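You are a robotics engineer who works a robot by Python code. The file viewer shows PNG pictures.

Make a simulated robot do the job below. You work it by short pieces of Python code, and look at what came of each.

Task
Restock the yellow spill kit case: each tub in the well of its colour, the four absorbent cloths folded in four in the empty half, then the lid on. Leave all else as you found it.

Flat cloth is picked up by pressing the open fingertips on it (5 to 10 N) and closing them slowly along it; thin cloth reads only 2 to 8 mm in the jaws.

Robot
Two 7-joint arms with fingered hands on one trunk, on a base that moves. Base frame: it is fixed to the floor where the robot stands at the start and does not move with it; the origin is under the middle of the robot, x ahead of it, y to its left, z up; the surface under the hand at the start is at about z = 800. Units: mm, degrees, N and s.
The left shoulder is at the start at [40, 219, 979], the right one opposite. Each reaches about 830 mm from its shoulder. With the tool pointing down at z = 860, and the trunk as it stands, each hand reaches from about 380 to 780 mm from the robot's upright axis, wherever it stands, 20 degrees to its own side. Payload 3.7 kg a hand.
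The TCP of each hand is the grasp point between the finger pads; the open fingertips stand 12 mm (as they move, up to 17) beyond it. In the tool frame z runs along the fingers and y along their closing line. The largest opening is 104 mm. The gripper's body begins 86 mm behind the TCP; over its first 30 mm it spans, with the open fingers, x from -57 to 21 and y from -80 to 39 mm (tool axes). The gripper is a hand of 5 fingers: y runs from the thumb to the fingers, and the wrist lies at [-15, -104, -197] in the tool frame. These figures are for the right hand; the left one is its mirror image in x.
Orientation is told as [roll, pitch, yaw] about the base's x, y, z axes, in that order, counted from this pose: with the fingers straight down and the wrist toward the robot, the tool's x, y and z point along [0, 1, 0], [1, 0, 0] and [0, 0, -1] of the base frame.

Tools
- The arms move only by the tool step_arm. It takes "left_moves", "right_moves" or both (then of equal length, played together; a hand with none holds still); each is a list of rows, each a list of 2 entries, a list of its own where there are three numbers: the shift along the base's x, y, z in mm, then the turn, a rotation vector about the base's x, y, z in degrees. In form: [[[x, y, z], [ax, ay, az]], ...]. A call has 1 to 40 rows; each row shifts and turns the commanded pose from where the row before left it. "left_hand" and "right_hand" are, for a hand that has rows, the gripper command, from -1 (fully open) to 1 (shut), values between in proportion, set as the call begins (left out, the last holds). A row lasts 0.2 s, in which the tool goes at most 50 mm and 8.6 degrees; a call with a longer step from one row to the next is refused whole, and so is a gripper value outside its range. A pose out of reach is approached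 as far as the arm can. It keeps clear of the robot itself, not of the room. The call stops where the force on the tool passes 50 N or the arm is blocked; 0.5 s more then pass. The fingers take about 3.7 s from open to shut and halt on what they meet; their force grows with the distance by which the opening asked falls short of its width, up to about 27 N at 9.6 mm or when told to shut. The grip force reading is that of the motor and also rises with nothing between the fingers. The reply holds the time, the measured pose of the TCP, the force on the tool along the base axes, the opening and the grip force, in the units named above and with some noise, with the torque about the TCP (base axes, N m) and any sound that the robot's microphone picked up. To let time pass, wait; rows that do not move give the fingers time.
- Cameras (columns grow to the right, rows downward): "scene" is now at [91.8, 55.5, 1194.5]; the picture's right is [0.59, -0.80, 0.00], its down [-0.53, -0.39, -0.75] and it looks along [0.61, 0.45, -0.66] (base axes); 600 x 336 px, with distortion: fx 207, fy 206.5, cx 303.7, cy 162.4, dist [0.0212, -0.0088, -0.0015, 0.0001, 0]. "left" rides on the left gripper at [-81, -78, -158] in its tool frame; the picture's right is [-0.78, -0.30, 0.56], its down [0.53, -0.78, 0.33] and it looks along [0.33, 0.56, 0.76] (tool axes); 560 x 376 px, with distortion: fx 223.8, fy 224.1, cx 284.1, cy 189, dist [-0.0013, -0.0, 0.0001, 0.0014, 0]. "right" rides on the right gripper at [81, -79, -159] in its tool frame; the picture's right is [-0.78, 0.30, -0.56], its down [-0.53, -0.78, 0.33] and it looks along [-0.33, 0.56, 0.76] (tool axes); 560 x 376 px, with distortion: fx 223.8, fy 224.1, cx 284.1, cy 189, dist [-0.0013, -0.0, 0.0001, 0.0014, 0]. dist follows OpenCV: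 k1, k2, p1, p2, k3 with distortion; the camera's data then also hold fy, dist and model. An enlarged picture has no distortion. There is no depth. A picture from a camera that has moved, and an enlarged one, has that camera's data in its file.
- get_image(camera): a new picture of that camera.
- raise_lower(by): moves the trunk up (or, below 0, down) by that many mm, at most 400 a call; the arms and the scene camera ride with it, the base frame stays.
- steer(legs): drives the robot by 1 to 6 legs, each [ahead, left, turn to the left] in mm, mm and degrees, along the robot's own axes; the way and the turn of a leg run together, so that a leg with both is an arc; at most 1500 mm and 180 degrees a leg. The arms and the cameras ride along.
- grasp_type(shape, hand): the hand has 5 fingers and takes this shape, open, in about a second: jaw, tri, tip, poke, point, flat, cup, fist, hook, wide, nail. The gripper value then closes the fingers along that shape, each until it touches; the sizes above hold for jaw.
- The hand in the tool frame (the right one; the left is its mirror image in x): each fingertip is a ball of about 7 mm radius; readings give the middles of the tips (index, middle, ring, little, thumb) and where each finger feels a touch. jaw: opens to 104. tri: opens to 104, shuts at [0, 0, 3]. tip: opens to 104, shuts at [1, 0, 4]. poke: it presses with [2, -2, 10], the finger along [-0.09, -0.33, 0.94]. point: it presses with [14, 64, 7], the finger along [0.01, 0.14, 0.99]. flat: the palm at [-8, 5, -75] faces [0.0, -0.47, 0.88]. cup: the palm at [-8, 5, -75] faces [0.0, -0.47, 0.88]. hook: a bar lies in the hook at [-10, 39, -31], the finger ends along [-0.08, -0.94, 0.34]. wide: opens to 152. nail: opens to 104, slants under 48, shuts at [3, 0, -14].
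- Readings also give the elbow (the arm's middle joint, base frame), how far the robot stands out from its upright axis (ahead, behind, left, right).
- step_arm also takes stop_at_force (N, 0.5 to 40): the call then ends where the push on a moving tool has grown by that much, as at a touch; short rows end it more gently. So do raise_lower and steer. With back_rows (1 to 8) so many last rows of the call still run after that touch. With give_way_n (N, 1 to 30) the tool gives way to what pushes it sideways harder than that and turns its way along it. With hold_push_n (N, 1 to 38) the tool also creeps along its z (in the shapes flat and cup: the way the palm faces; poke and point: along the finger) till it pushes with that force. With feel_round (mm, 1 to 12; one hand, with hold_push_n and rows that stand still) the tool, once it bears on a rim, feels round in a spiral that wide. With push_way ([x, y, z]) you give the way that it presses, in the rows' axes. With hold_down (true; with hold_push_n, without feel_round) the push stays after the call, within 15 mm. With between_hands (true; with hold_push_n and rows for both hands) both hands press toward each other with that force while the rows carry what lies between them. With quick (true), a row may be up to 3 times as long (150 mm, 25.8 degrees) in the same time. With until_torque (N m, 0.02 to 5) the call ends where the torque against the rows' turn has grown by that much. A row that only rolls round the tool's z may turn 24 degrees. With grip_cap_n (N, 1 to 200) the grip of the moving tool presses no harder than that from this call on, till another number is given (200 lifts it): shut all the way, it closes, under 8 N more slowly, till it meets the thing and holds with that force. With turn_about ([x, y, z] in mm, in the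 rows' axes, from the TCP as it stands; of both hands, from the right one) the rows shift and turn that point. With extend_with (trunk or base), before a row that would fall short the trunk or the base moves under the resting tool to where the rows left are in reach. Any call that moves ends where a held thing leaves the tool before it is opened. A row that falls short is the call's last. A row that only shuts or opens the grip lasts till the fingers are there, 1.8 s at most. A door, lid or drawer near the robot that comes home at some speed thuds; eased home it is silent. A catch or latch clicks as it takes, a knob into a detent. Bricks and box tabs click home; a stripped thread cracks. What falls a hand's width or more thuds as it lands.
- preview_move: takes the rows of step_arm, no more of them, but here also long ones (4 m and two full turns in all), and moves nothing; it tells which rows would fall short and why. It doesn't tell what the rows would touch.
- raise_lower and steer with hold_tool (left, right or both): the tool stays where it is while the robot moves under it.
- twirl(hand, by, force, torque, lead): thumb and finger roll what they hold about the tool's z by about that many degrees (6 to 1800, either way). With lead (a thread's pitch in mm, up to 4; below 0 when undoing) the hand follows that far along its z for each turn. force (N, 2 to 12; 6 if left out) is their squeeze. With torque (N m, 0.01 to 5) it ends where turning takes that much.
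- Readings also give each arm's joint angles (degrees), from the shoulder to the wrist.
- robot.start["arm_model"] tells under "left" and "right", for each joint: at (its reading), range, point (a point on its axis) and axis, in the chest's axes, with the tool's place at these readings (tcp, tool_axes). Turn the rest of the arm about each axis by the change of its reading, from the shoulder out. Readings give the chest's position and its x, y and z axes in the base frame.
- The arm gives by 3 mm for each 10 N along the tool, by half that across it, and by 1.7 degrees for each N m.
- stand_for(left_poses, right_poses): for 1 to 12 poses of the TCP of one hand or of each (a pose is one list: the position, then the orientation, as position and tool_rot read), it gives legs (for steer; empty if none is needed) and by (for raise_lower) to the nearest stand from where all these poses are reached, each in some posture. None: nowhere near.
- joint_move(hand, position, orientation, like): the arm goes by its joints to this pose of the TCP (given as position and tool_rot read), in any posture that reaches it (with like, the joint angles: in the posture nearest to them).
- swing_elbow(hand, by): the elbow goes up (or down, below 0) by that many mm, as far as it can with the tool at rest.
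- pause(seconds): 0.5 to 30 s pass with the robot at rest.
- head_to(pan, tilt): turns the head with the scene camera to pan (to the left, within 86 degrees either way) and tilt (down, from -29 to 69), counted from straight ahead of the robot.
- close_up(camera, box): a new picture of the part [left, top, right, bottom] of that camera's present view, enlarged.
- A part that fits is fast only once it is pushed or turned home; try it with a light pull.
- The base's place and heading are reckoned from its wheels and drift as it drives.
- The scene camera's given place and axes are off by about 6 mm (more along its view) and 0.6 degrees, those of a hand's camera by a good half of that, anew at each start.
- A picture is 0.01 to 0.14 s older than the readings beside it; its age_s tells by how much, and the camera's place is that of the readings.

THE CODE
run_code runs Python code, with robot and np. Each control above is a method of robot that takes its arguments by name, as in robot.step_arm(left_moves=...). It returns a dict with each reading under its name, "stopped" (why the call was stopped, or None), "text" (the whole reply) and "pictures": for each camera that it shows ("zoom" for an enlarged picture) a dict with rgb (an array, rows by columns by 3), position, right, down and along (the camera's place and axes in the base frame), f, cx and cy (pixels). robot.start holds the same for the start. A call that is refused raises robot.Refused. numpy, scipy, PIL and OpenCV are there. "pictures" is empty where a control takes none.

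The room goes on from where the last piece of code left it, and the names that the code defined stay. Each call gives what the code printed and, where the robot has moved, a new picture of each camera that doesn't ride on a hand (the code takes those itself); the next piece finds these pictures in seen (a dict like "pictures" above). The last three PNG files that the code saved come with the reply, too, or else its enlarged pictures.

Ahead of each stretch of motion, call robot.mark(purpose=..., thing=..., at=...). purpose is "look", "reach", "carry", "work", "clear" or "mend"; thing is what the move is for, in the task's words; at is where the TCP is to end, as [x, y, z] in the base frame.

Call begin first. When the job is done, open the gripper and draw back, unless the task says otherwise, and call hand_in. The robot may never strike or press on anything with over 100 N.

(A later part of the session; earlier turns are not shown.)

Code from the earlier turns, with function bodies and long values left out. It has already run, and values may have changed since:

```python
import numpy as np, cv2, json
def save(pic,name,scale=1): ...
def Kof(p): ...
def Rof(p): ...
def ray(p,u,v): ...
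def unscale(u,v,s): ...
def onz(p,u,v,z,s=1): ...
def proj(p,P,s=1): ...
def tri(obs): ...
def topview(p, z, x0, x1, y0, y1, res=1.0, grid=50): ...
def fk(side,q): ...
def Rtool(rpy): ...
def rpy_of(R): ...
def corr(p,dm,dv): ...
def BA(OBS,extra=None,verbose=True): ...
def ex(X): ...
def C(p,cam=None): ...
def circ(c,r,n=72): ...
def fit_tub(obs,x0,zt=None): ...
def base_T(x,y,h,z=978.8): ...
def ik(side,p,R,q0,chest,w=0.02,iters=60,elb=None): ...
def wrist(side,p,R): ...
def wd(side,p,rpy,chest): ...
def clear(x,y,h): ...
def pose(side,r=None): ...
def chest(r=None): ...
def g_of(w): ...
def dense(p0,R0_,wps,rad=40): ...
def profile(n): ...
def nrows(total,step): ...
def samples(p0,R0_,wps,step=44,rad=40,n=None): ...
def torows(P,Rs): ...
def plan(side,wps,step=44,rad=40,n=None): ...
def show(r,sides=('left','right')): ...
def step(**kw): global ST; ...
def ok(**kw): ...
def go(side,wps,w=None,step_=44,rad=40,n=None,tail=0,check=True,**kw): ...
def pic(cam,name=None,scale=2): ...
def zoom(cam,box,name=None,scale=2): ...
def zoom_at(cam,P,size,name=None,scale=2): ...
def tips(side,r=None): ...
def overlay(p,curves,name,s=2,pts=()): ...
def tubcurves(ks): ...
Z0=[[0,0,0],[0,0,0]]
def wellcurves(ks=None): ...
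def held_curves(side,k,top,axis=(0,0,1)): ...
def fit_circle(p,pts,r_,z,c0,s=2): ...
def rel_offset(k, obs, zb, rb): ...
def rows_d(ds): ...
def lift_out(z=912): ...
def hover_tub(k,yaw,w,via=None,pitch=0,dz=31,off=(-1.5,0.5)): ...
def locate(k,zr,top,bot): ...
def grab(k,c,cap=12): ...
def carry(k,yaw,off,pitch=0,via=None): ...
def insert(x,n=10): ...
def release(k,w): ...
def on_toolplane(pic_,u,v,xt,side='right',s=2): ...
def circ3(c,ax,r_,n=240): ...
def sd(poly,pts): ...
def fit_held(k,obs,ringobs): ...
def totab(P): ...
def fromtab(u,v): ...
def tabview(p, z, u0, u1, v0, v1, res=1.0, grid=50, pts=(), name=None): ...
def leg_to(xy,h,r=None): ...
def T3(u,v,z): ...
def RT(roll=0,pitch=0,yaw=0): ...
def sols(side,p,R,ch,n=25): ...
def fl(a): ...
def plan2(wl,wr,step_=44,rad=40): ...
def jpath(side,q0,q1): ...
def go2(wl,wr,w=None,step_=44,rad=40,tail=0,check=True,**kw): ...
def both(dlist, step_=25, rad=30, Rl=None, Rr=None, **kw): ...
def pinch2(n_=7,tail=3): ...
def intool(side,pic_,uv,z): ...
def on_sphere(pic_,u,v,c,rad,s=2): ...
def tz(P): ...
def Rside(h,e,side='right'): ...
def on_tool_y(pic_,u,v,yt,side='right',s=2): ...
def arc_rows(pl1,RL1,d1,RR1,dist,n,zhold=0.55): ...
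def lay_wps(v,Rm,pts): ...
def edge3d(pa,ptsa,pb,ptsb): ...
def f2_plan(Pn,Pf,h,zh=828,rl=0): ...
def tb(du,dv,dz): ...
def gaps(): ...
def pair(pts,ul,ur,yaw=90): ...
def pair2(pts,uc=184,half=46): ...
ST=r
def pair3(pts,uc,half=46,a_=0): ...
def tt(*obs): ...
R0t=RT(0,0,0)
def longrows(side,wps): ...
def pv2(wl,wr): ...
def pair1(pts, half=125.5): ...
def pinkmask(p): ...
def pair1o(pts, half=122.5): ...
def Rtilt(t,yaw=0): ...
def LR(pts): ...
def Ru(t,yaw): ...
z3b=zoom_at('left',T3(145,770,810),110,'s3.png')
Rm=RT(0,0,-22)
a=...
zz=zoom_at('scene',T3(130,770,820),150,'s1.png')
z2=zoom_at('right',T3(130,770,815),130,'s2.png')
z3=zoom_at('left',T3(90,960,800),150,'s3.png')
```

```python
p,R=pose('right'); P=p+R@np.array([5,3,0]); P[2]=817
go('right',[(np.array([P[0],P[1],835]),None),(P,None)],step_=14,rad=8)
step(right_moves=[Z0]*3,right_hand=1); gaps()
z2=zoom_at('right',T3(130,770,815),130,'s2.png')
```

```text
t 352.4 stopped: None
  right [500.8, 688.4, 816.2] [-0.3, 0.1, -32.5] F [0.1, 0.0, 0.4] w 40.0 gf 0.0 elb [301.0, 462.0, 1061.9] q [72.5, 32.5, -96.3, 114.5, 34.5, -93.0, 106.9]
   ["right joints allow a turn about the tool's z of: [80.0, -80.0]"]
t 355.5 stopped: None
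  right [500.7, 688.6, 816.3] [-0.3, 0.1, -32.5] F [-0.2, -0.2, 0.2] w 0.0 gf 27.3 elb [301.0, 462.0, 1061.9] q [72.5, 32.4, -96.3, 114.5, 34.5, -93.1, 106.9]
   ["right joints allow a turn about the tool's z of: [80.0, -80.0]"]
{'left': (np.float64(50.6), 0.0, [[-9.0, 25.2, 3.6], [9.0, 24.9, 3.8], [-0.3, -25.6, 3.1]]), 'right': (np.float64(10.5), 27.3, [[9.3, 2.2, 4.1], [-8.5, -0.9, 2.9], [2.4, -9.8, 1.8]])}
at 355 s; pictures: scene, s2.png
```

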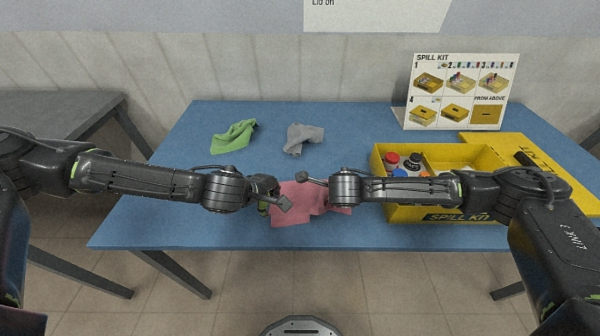

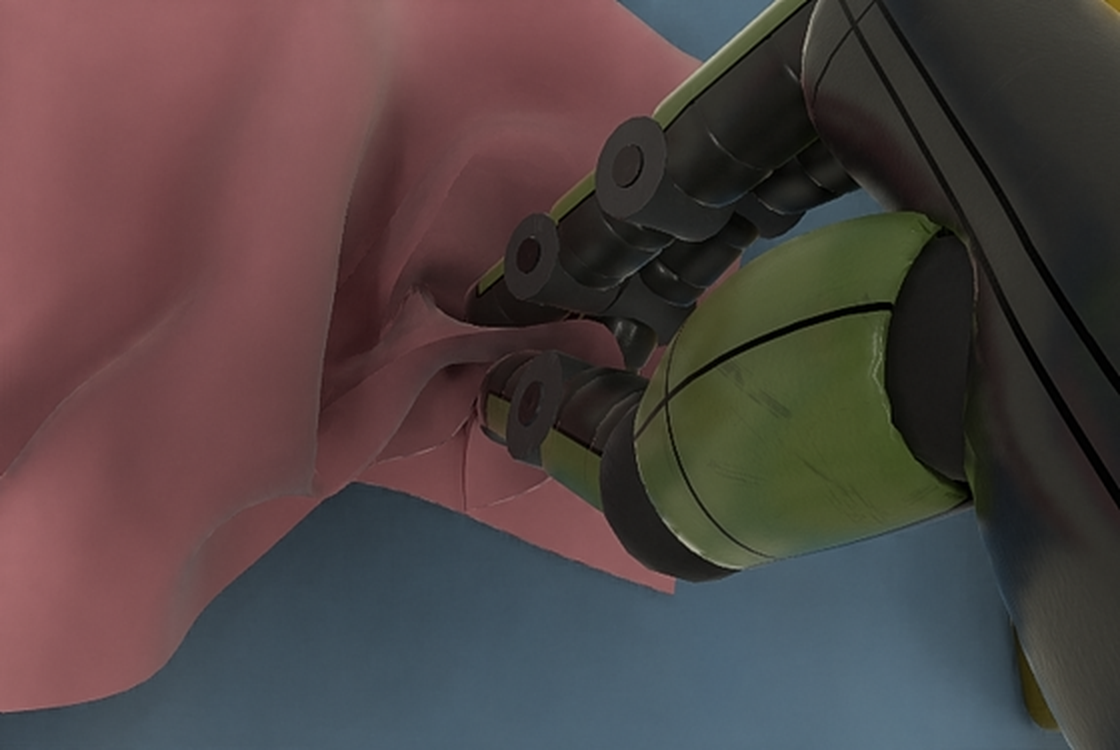

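```python
go2([(T3(91,958,845),RT(0,0,-9)),(T3(92,955,826),RT(0,0,-6))],[(T3(122,750,842),RT(0,0,-12)),(T3(112,720,845),RT(0,0,0))],step_=20,rad=15,tail=1)
gaps()
z=zoom_at('scene',T3(130,850,820),340,'s1.png')
z2=zoom_at('right',T3(120,750,825),200,'s2.png'); z3=zoom_at('left',T3(90,960,800),150,'s3.png')
```

```text
t 357.7 stopped: None
  left [497.0, 877.1, 826.6] [0.3, 0.0, -16.7] F [-0.4, 0.2, -0.3] w 35.9 gf 0.0 elb [457.9, 1193.8, 1116.1] q [84.9, 33.0, -110.9, 124.2, 34.2, -76.5, 99.7]
  right [472.7, 642.3, 844.9] [0.3, 0.1, -10.9] F [0.0, 0.3, 0.1] w 0.0 gf 27.5 elb [228.8, 393.1, 1099.0] q [77.7, 51.2, -98.4, 126.1, 35.6, -73.8, 85.2]
   ["left joints allow a turn about the tool's z of: [60.0, -90.0]", "right joints allow a turn about the tool's z of: [100.0, -230.0]"]
{'left': (np.float64(50.6), 0.0, [[-9.0, 25.2, 3.6], [9.0, 24.9, 3.8], [-0.3, -25.6, 3.1]]), 'right': (np.float64(10.5), 27.5, [[9.3, 2.2, 4.1], [-8.5, -0.9, 2.9], [2.4, -9.8, 1.8]])}
at 358 s; pictures: scene, s1.png, s2.png, s3.png
```

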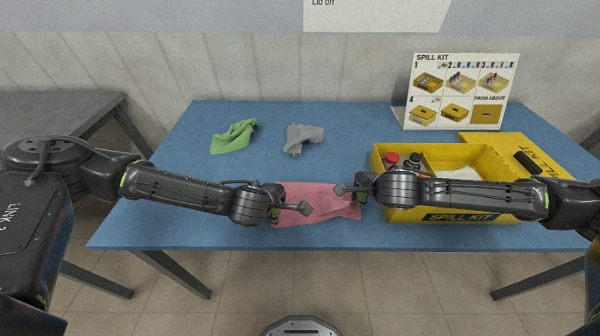

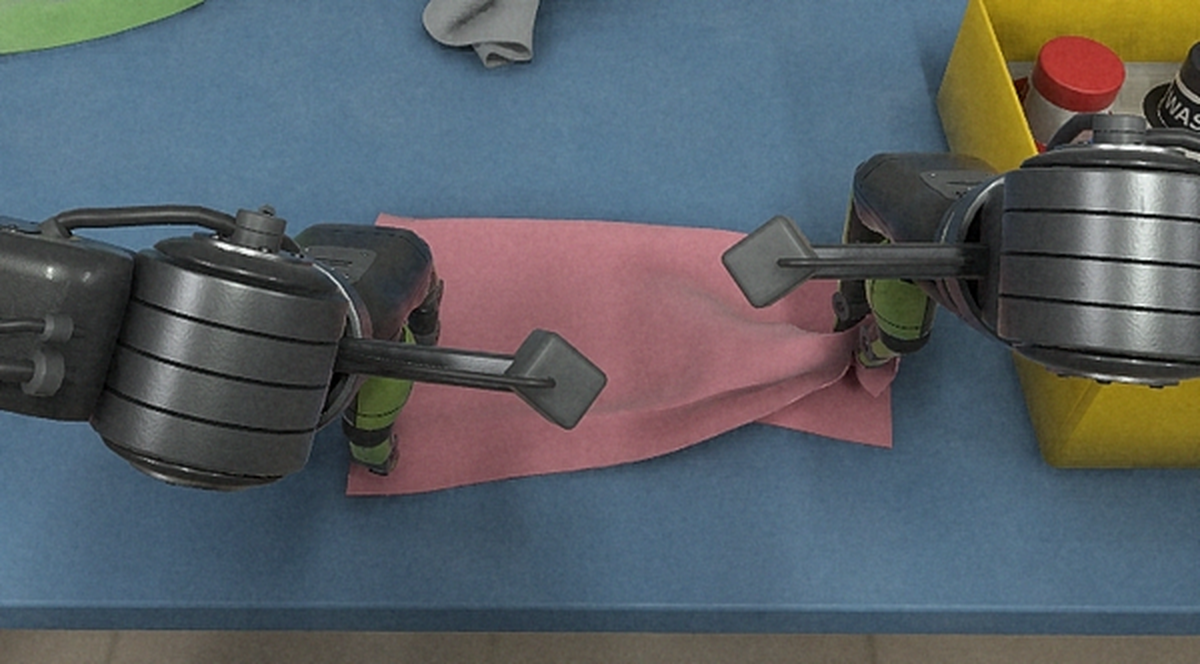

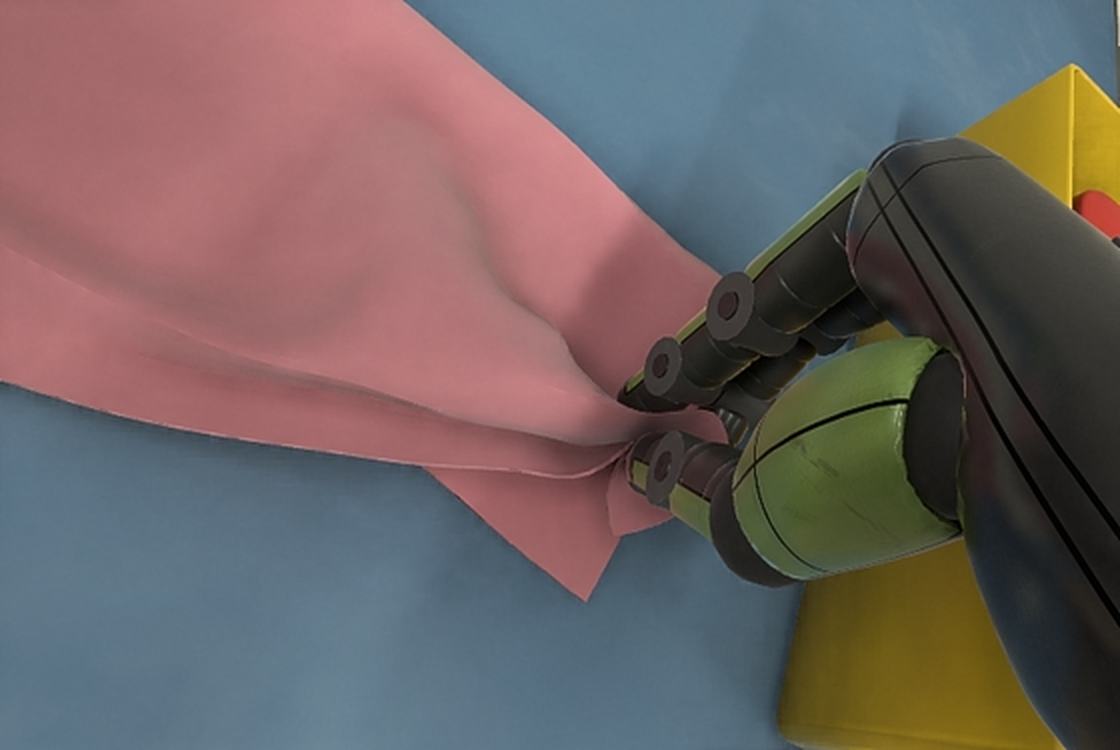

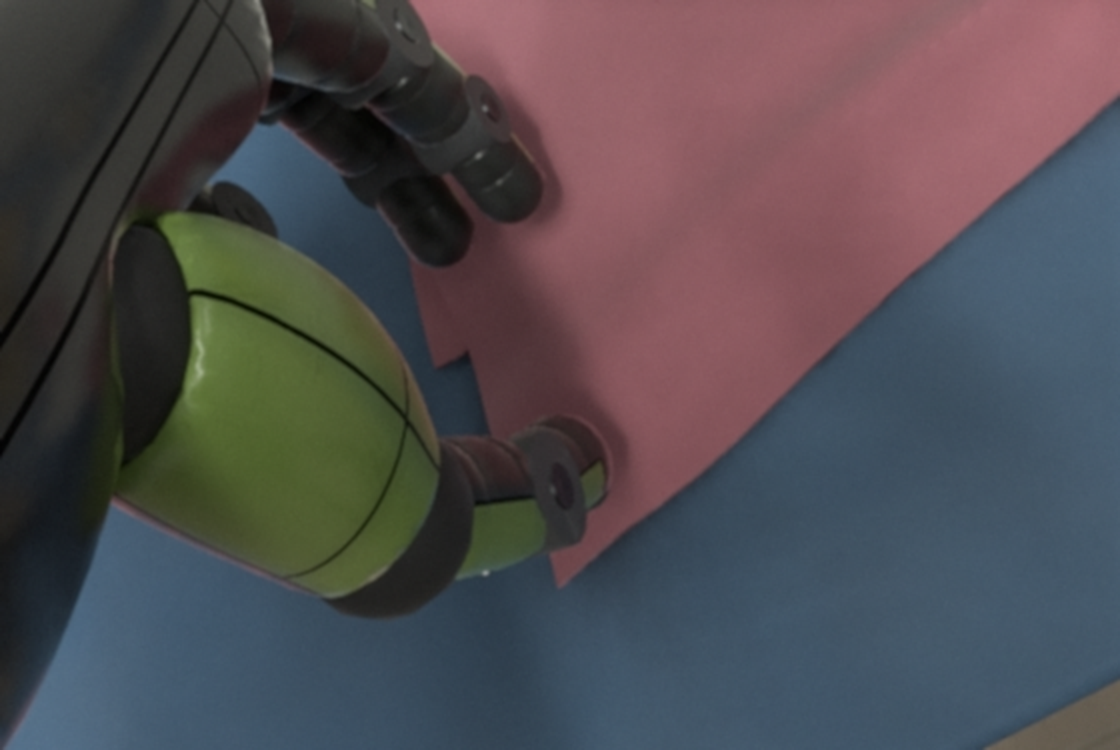

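```python
print(intool('left',z3,[(560,588),(635,526),(720,458),(467,351),(437,367)],800).round(1))
```

```text
[[ 20.  -37.2  26.7]
 [  1.7 -33.5  26.6]
 [-18.  -29.8  26.5]
 [ 23.3  12.6  26.7]
 [ 31.4  13.1  26.8]]
at 358 s; pictures: none, as the robot has not moved
```

```python
step(left_moves=rows_d([tb(1.5,-1,-7),[0,0,-5],[0,0,-2]])+[Z0]*3,hold_push_n=7)
step(left_moves=[Z0]*4,left_hand=1,hold_push_n=7)
gaps()
z=zoom_at('scene',T3(130,850,820),340,'s1.png')
z3=zoom_at('left',T3(90,940,800),170,'s3.png')
```

```text
t 359.2 stopped: None
  left [499.5, 875.4, 812.4] [0.3, -0.5, -16.7] F [0.1, 1.3, 7.4] w 34.8 gf 0.1 elb [457.2, 1192.0, 1104.0] q [82.6, 32.5, -111.4, 122.5, 31.4, -75.8, 99.9]
   ["left joints allow a turn about the tool's z of: [60.0, -90.0]"]
t 362.1 stopped: None
  left [498.6, 874.4, 813.0] [0.0, -0.2, -16.7] F [-0.6, 0.1, 7.5] w 0.0 gf 26.8 elb [457.0, 1192.0, 1105.0] q [82.6, 32.5, -111.2, 122.5, 31.9, -75.5, 99.8]
   ["left joints allow a turn about the tool's z of: [60.0, -90.0]"]
{'left': (np.float64(7.2), 26.8, [[-9.4, 4.0, 4.3], [9.8, -3.6, -0.1], [-2.3, -7.0, 3.0]]), 'right': (np.float64(10.5), 26.7, [[9.3, 2.2, 4.1], [-8.5, -0.9, 2.9], [2.4, -9.8, 1.8]])}
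at 362 s; pictures: scene, s1.png, s3.png
```

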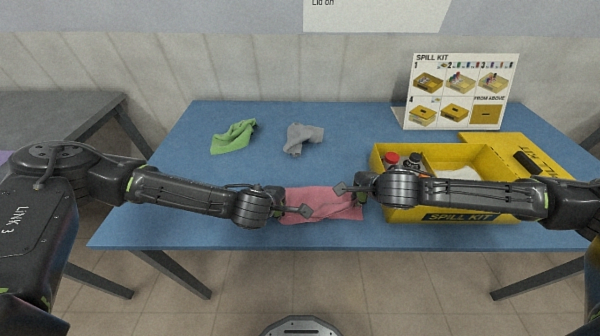

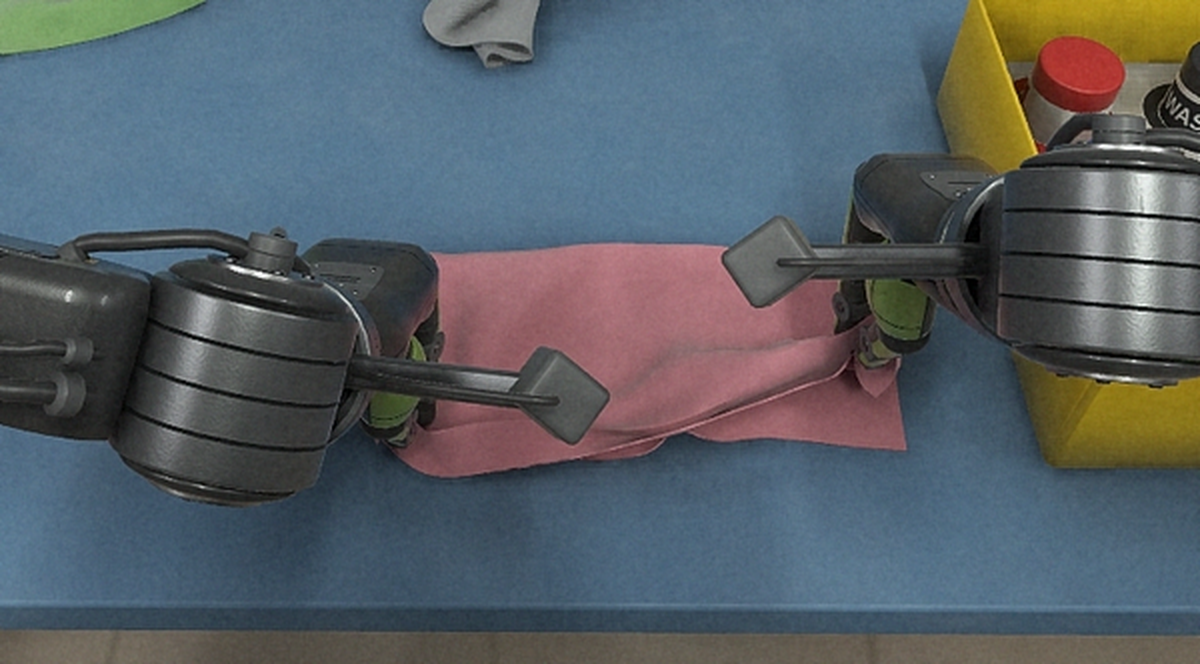

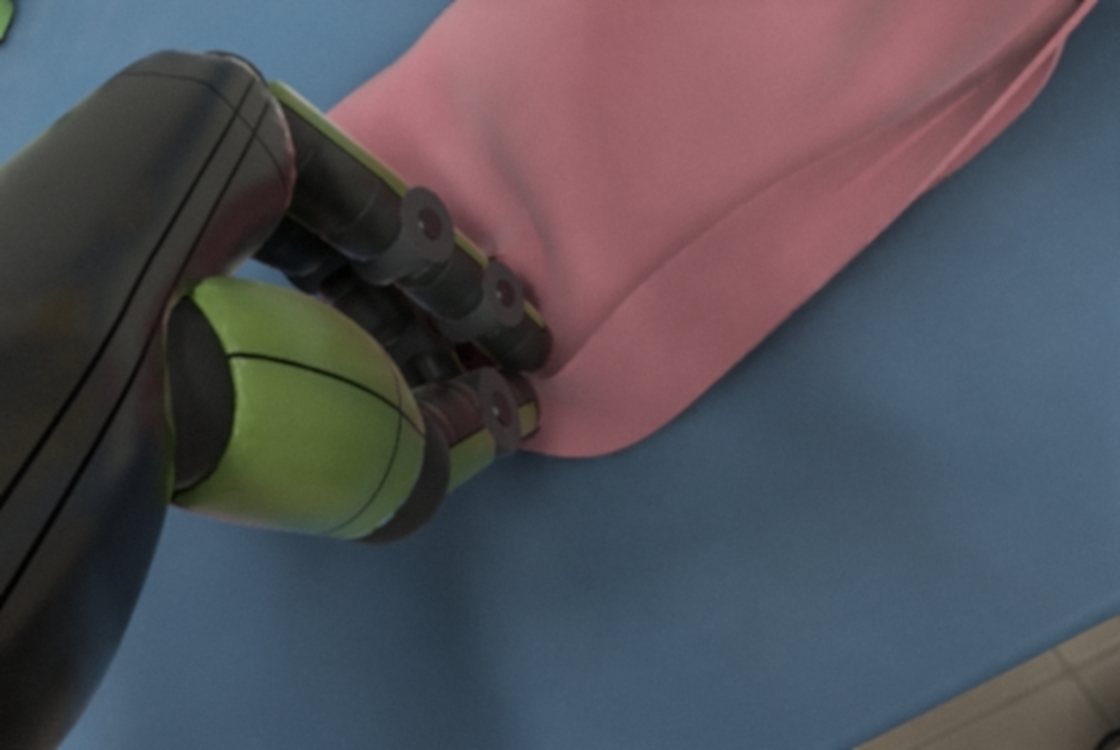

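```python
go2([(T3(100,953,845),RT(0,0,-6)),(T3(125,955,885),RT(0,0,-4))],[(T3(114,720,860),R0t),(T3(128,721,885),R0t)],step_=18,rad=15,tail=1)
gaps()
z=zoom_at('scene',T3(130,850,840),340,'s1.png')
z3=zoom_at('left',T3(125,940,860),200,'s3.png')
```

```text
t 364.2 stopped: None
  left [530.0, 872.7, 882.5] [0.2, 0.3, -14.9] F [-0.2, 0.2, -0.1] w 0.0 gf 28.0 elb [458.1, 1198.0, 1148.9] q [91.0, 33.9, -105.0, 121.2, 45.3, -76.7, 93.3]
  right [489.5, 640.9, 885.7] [-0.1, -0.3, -11.0] F [0.3, -0.1, -0.1] w 0.0 gf 26.4 elb [235.9, 395.1, 1117.9] q [82.1, 50.5, -94.8, 125.2, 42.5, -76.3, 81.5]
   ["left joints allow a turn about the tool's z of: [230.0, -100.0]", "right joints allow a turn about the tool's z of: [100.0, -230.0]"]
{'left': (np.float64(7.8), 28.0, [[-9.4, 4.0, 4.3], [10.1, -2.1, 0.0], [-2.6, -6.9, 2.4]]), 'right': (np.float64(10.5), 26.4, [[9.3, 2.2, 4.1], [-8.5, -0.9, 2.9], [2.4, -9.8, 1.8]])}
at 364 s; pictures: scene, s1.png, s3.png
```

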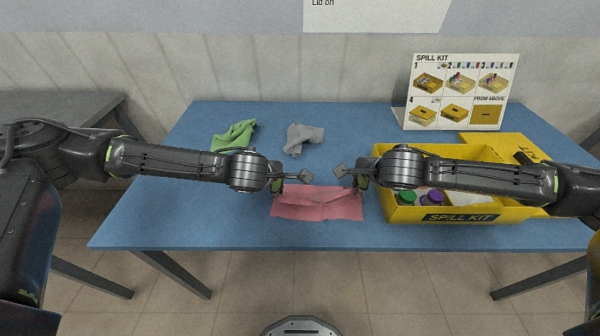

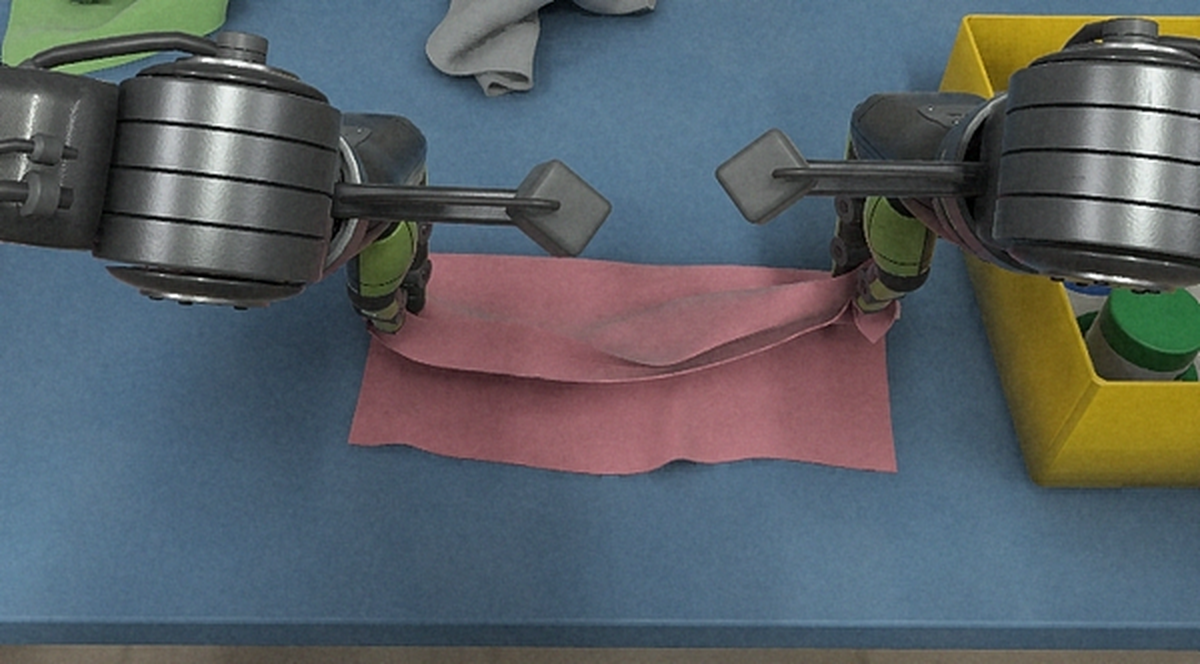

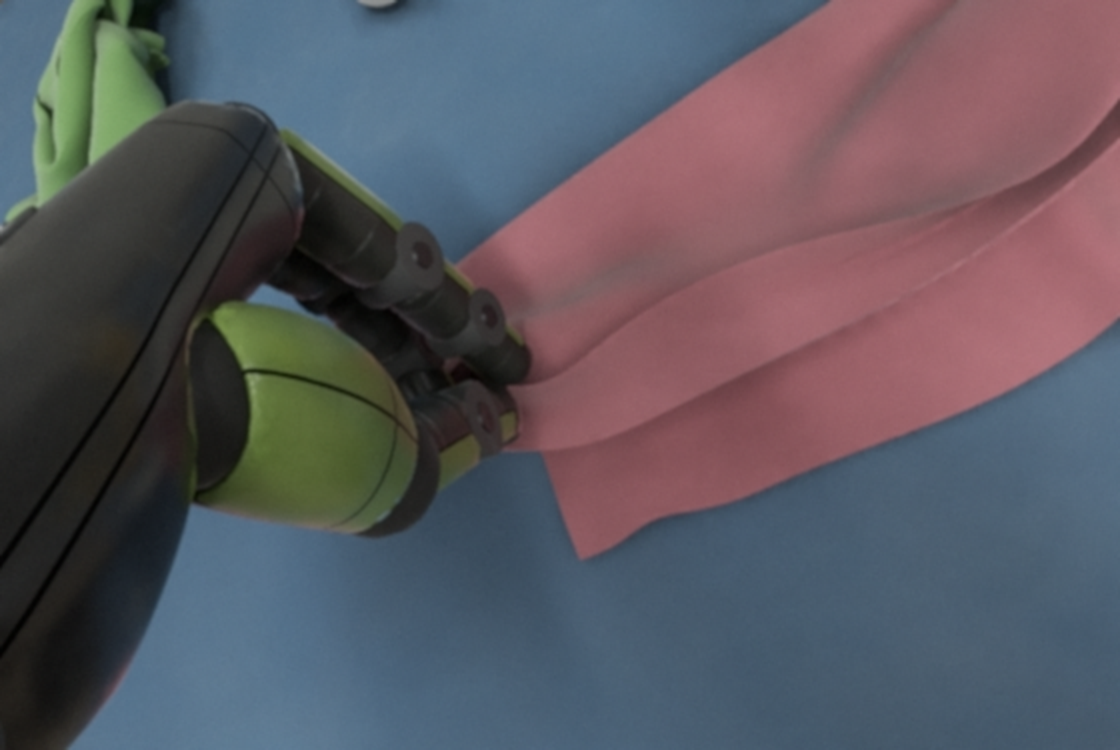

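```python
wl,wr=LR([((175,962,925),(170,722,920),0),((240,972,932),(228,726,925),0),((295,980,905),(282,731,900),0),((328,984,880),(312,734,878),0)])
robot.mark(purpose='mend',thing='pink cloth',at=wr[-1][0].tolist())
go2(wl,wr,step_=22,rad=30,tail=2)
gaps()
z=zoom_at('scene',T3(200,860,820),400,'s1.png')
im=tabview(C(z),799,20,330,670,1040,0.45,20,name='s2.png')
z2=zoom_at('right',pose('right')[0],170,'s3.png')
```

```text
t 367.2 stopped: None
  left [735.0, 861.3, 879.8] [0.3, -0.1, -10.9] F [-0.4, -0.3, -0.3] w 0.0 gf 26.8 elb [472.8, 1136.0, 1137.8] q [88.8, 22.4, -101.6, 71.7, 59.2, -57.1, 62.9]
  right [672.7, 618.7, 877.8] [-0.1, -0.2, -10.7] F [-0.1, 0.5, 0.4] w 0.0 gf 26.8 elb [317.9, 466.9, 1115.1] q [83.3, 30.7, -92.7, 78.2, 54.4, -59.6, 57.7]
   ["left joints allow a turn about the tool's z of: [80.0, -70.0]", "right joints allow a turn about the tool's z of: [80.0, -80.0]"]
{'left': (np.float64(7.4), 26.8, [[-9.4, 4.0, 4.3], [9.9, -3.0, 0.4], [-2.6, -6.9, 2.4]]), 'right': (np.float64(10.5), 26.8, [[9.3, 2.2, 4.1], [-8.5, -0.9, 2.9], [2.4, -9.8, 1.8]])}
at 367 s; pictures: scene, s1.png, s2.png, s3.png
```

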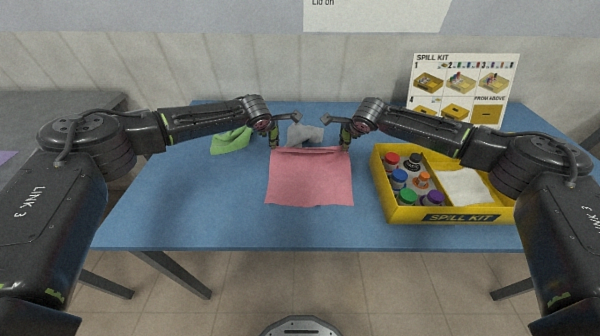

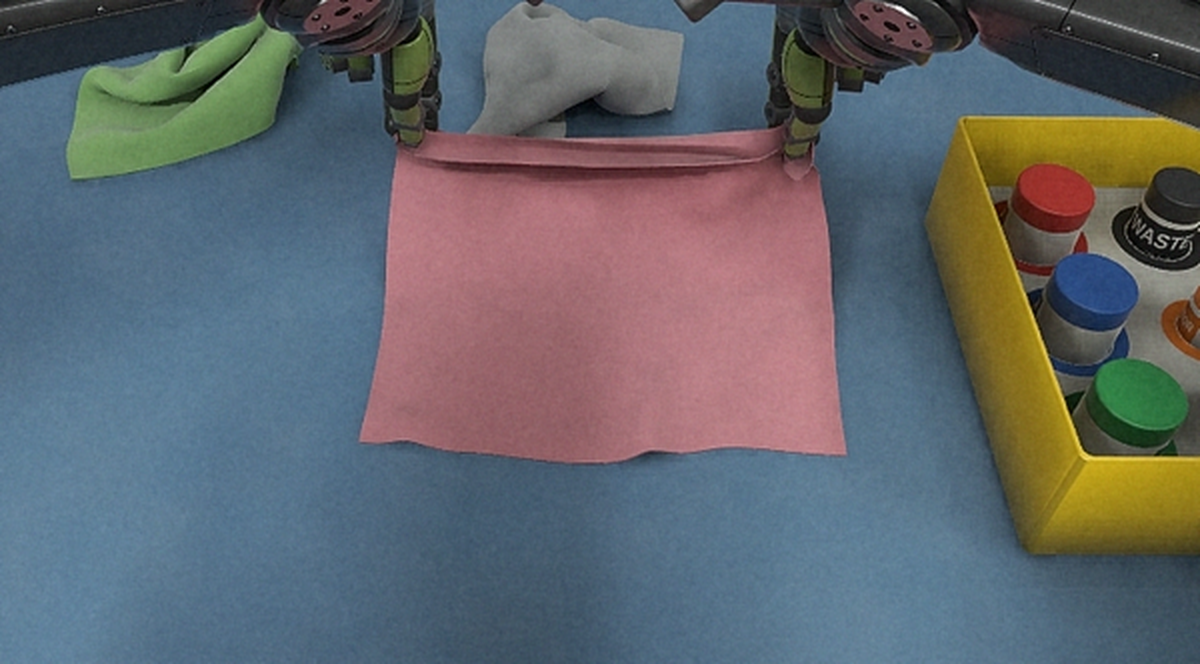

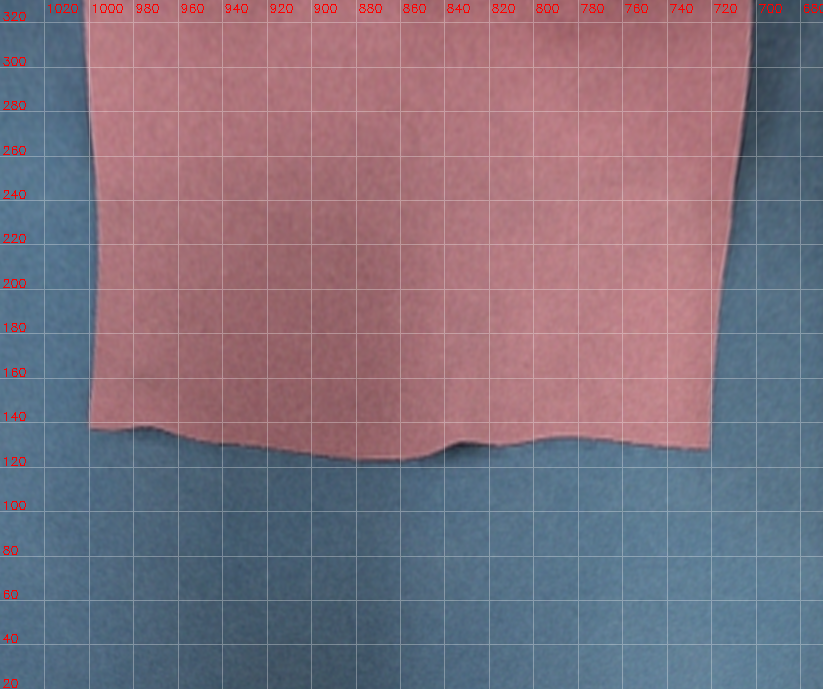

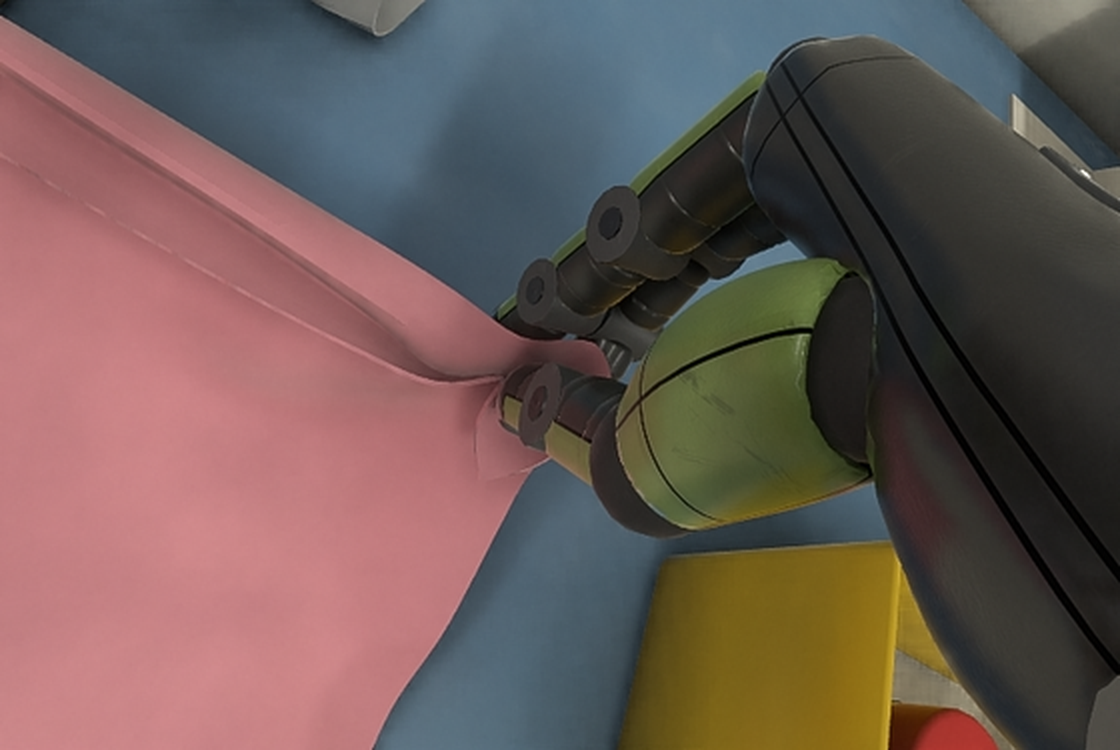

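```python
wl,wr=LR([((285,985,890),(275,735,885),4),((235,986,878),(230,736,874),12),((192,986,852),(190,736,852),20),((186,986,836),(184,736,838),20),((190,986,821),(187,736,822),16)])
robot.mark(purpose='work',thing='pink cloth',at=wr[-1][0].tolist())
go2(wl,wr,step_=20,rad=20,tail=1)
gaps()
z=zoom_at('scene',T3(200,860,820),360,'s1.png')
z2=zoom_at('right',T3(180,745,810),200,'s2.png'); z3=zoom_at('left',T3(180,980,810),200,'s3.png')
```

```text
t 370.0 stopped: None
  left [598.2, 890.0, 820.7] [0.0, 16.3, -10.5] F [-0.2, 0.1, -0.2] w 0.0 gf 27.0 elb [463.0, 1179.9, 1124.0] q [86.0, 30.5, -104.3, 93.3, 64.9, -66.1, 71.9]
  right [549.7, 644.4, 821.8] [0.0, 16.2, -10.5] F [-0.1, 0.6, 0.2] w 0.0 gf 26.6 elb [291.0, 439.9, 1098.1] q [79.4, 37.4, -94.7, 95.0, 61.5, -69.3, 63.1]
   ["left joints allow a turn about the tool's z of: [120.0, -110.0]", "right joints allow a turn about the tool's z of: [120.0, -120.0]"]
{'left': (np.float64(7.0), 27.0, [[-9.9, 3.8, 5.4], [9.8, -2.3, 0.4], [-2.5, -6.2, 2.5]]), 'right': (np.float64(10.5), 26.6, [[9.3, 2.2, 4.1], [-8.5, -0.9, 2.9], [2.4, -9.8, 1.8]])}
at 370 s; pictures: scene, s1.png, s2.png, s3.png
```

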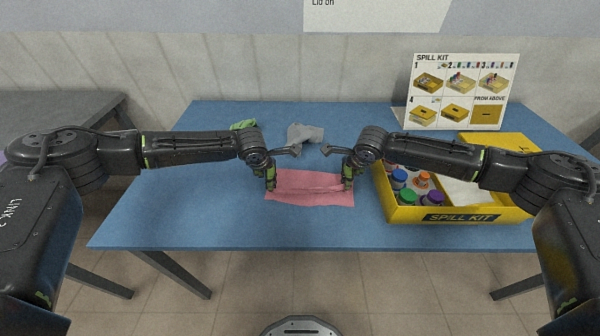

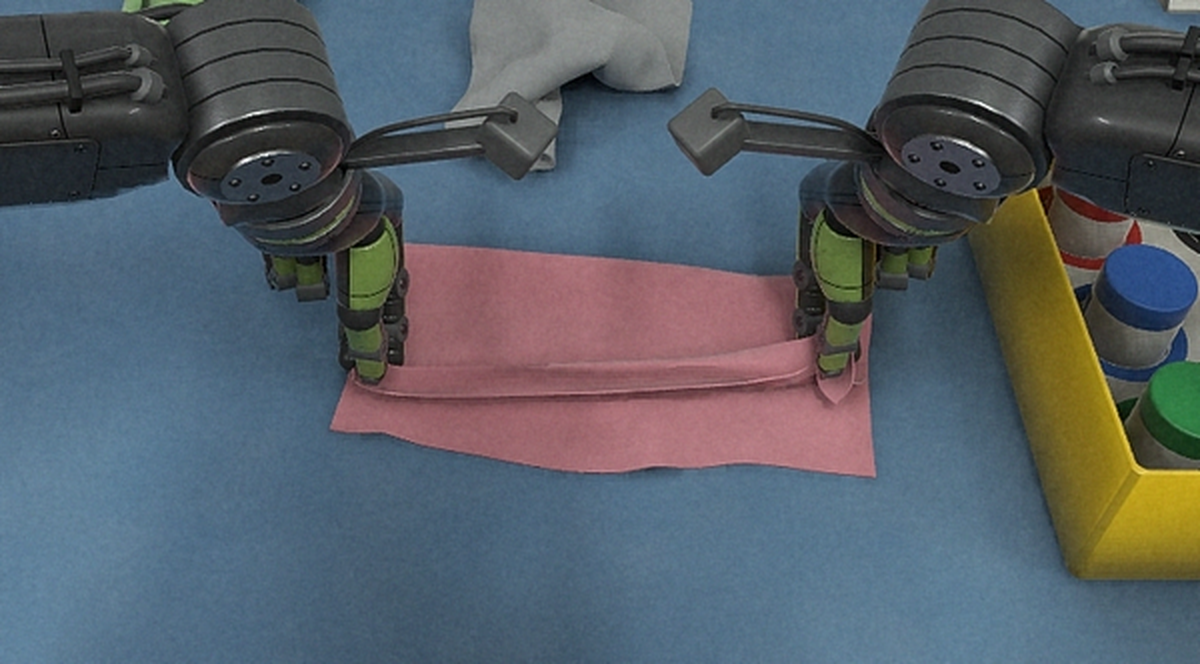

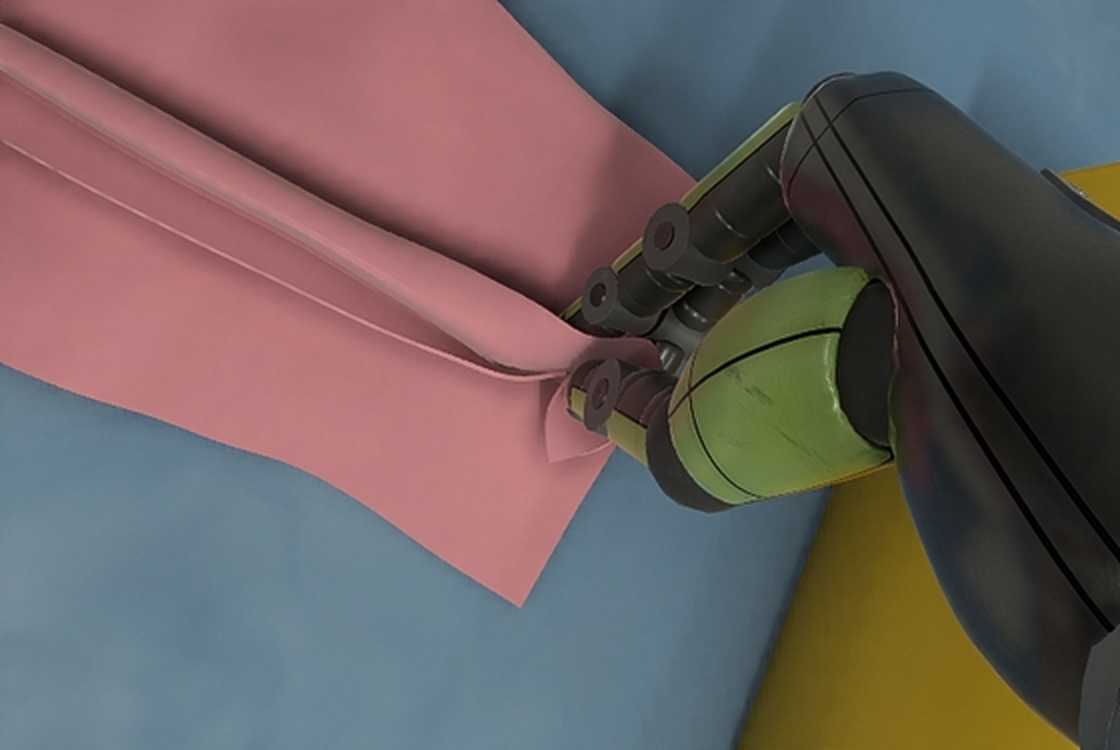

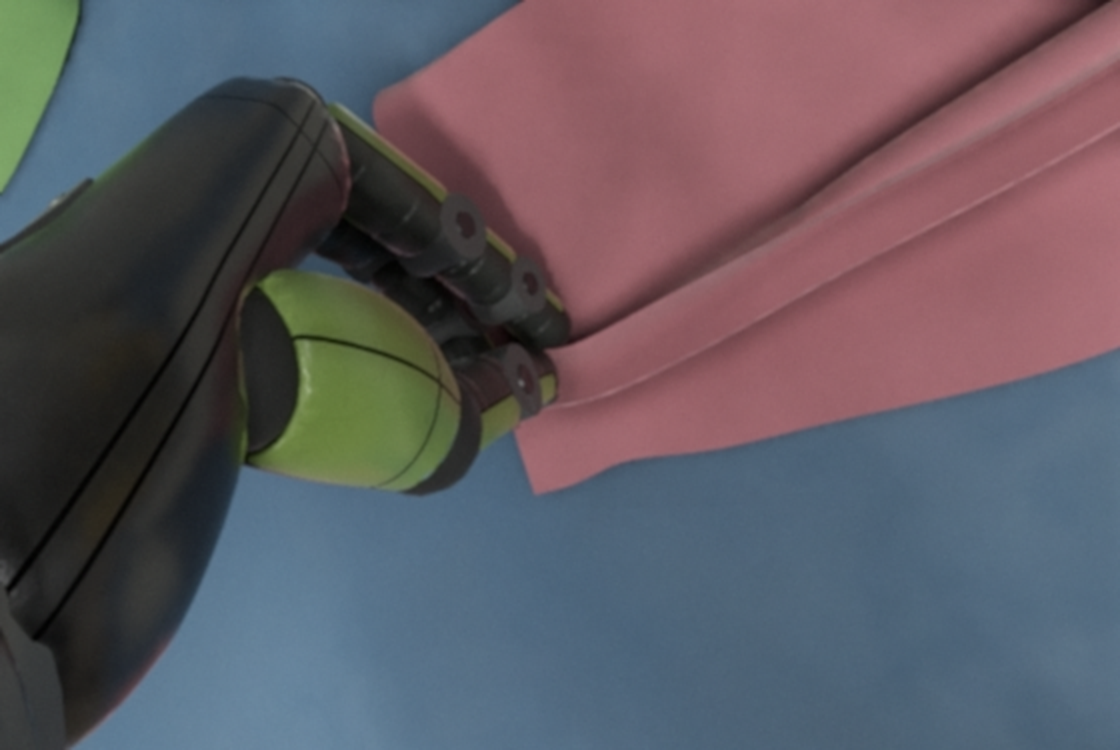

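```python
for nm,(p,u,v) in dict(BL=(z,331,429),BLh=(z3,535,494),BR=(z,876,476),BRh=(z2,521,606),mid=(z,590,472),fL=(z,410,243),fLh=(z3,376,100),fM=(z,600,256),fR=(z,790,277),fRh=(z2,690,176),tipR=(z2,549,461)).items(): print(nm,tz(onz(C(p),u,v,802,2)).round(0))
im=tabview(C(z),802,90,310,690,1030,0.33,20,name='s1.png')
```

```text
BL [ 150. 1001.  802.]
BLh [ 157. 1006.  802.]
BR [122. 721. 802.]
BRh [125. 723. 802.]
mid [124. 867. 802.]
fL [281. 971. 802.]
fLh [286. 997. 802.]
fM [271. 858. 802.]
fR [255. 748. 802.]
fRh [253. 735. 802.]
tipR [160. 734. 802.]
at 370 s; pictures: s1.png
```

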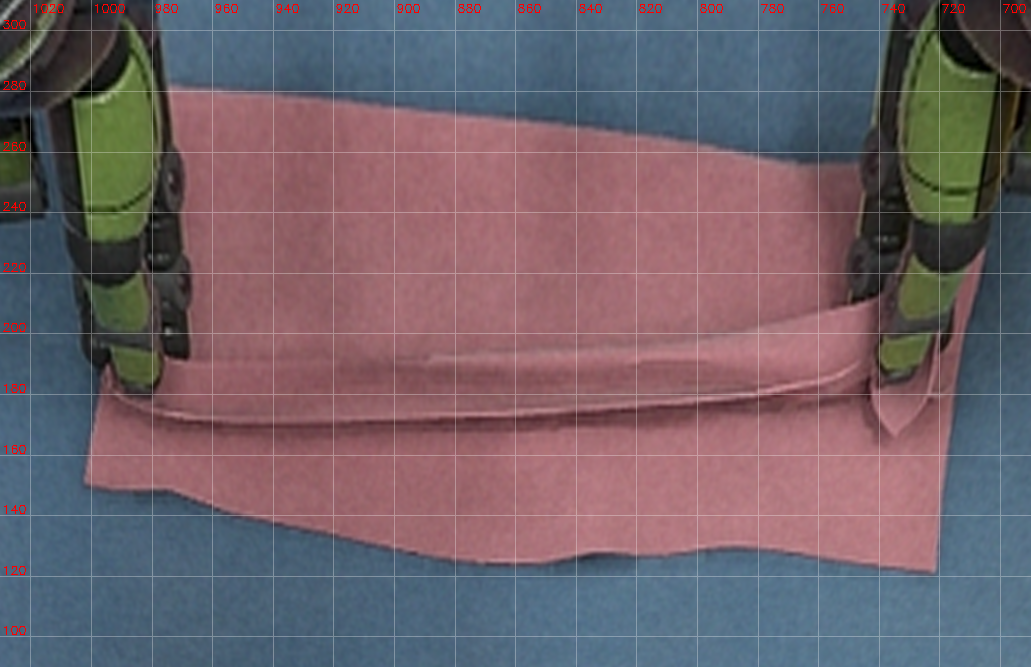

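```python
go2([(T3(188,986,815),Rtilt(4))],[(T3(185,736,815),Rtilt(4))],step_=24)
print(ST['left_force'],ST['right_force'])
rl=rows_d([[0,0,-1]]+[tb(-1.5,0.3,0)]*6)+[Z0]*2; rr=rows_d([[0,0,-1]]+[tb(-3.4,-0.8,0)]*6)+[Z0]*2
step(left_moves=rl,right_moves=rr,left_hand=g_of(22),right_hand=g_of(42),hold_push_n=3)
z=zoom_at('scene',T3(200,860,820),360,'s1.png')
z2=zoom_at('right',T3(170,745,810),200,'s2.png'); z3=zoom_at('left',T3(180,980,810),200,'s3.png')
```

```text
t 371.2 stopped: None
  left [597.8, 889.2, 816.1] [-0.2, 3.8, -10.7] F [-0.4, -0.3, 0.2] w 0.0 gf 27.1 elb [457.1, 1195.9, 1113.9] q [83.9, 33.4, -106.2, 103.0, 45.2, -65.6, 85.7]
  right [547.3, 644.7, 815.7] [0.0, 4.1, -11.1] F [-0.1, 0.7, 1.5] w 0.0 gf 27.3 elb [271.8, 427.0, 1086.1] q [76.2, 41.1, -96.1, 105.0, 43.1, -67.0, 75.7]
   ["left joints allow a turn about the tool's z of: [40.0, -150.0]", "right joints allow a turn about the tool's z of: [130.0, -190.0]"]
[-0.4, -0.3, 0.2] [-0.1, 0.7, 1.5]
t 373.6 stopped: None
  left [589.9, 893.4, 814.1] [-0.2, 3.7, -10.6] F [0.6, 0.0, 2.8] w 22.1 gf 0.0 elb [454.9, 1201.1, 1111.9] q [83.5, 34.4, -106.3, 105.0, 44.0, -66.3, 86.8]
  right [525.9, 643.9, 811.4] [-0.1, 4.1, -11.1] F [0.0, -0.6, 2.6] w 42.7 gf 0.0 elb [261.0, 419.0, 1082.1] q [74.8, 43.4, -96.3, 109.6, 40.7, -68.4, 77.9]
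   ["left joints allow a turn about the tool's z of: [40.0, -130.0]", "right joints allow a turn about the tool's z of: [120.0, -210.0]"]
at 374 s; pictures: scene, s1.png, s2.png, s3.png
```

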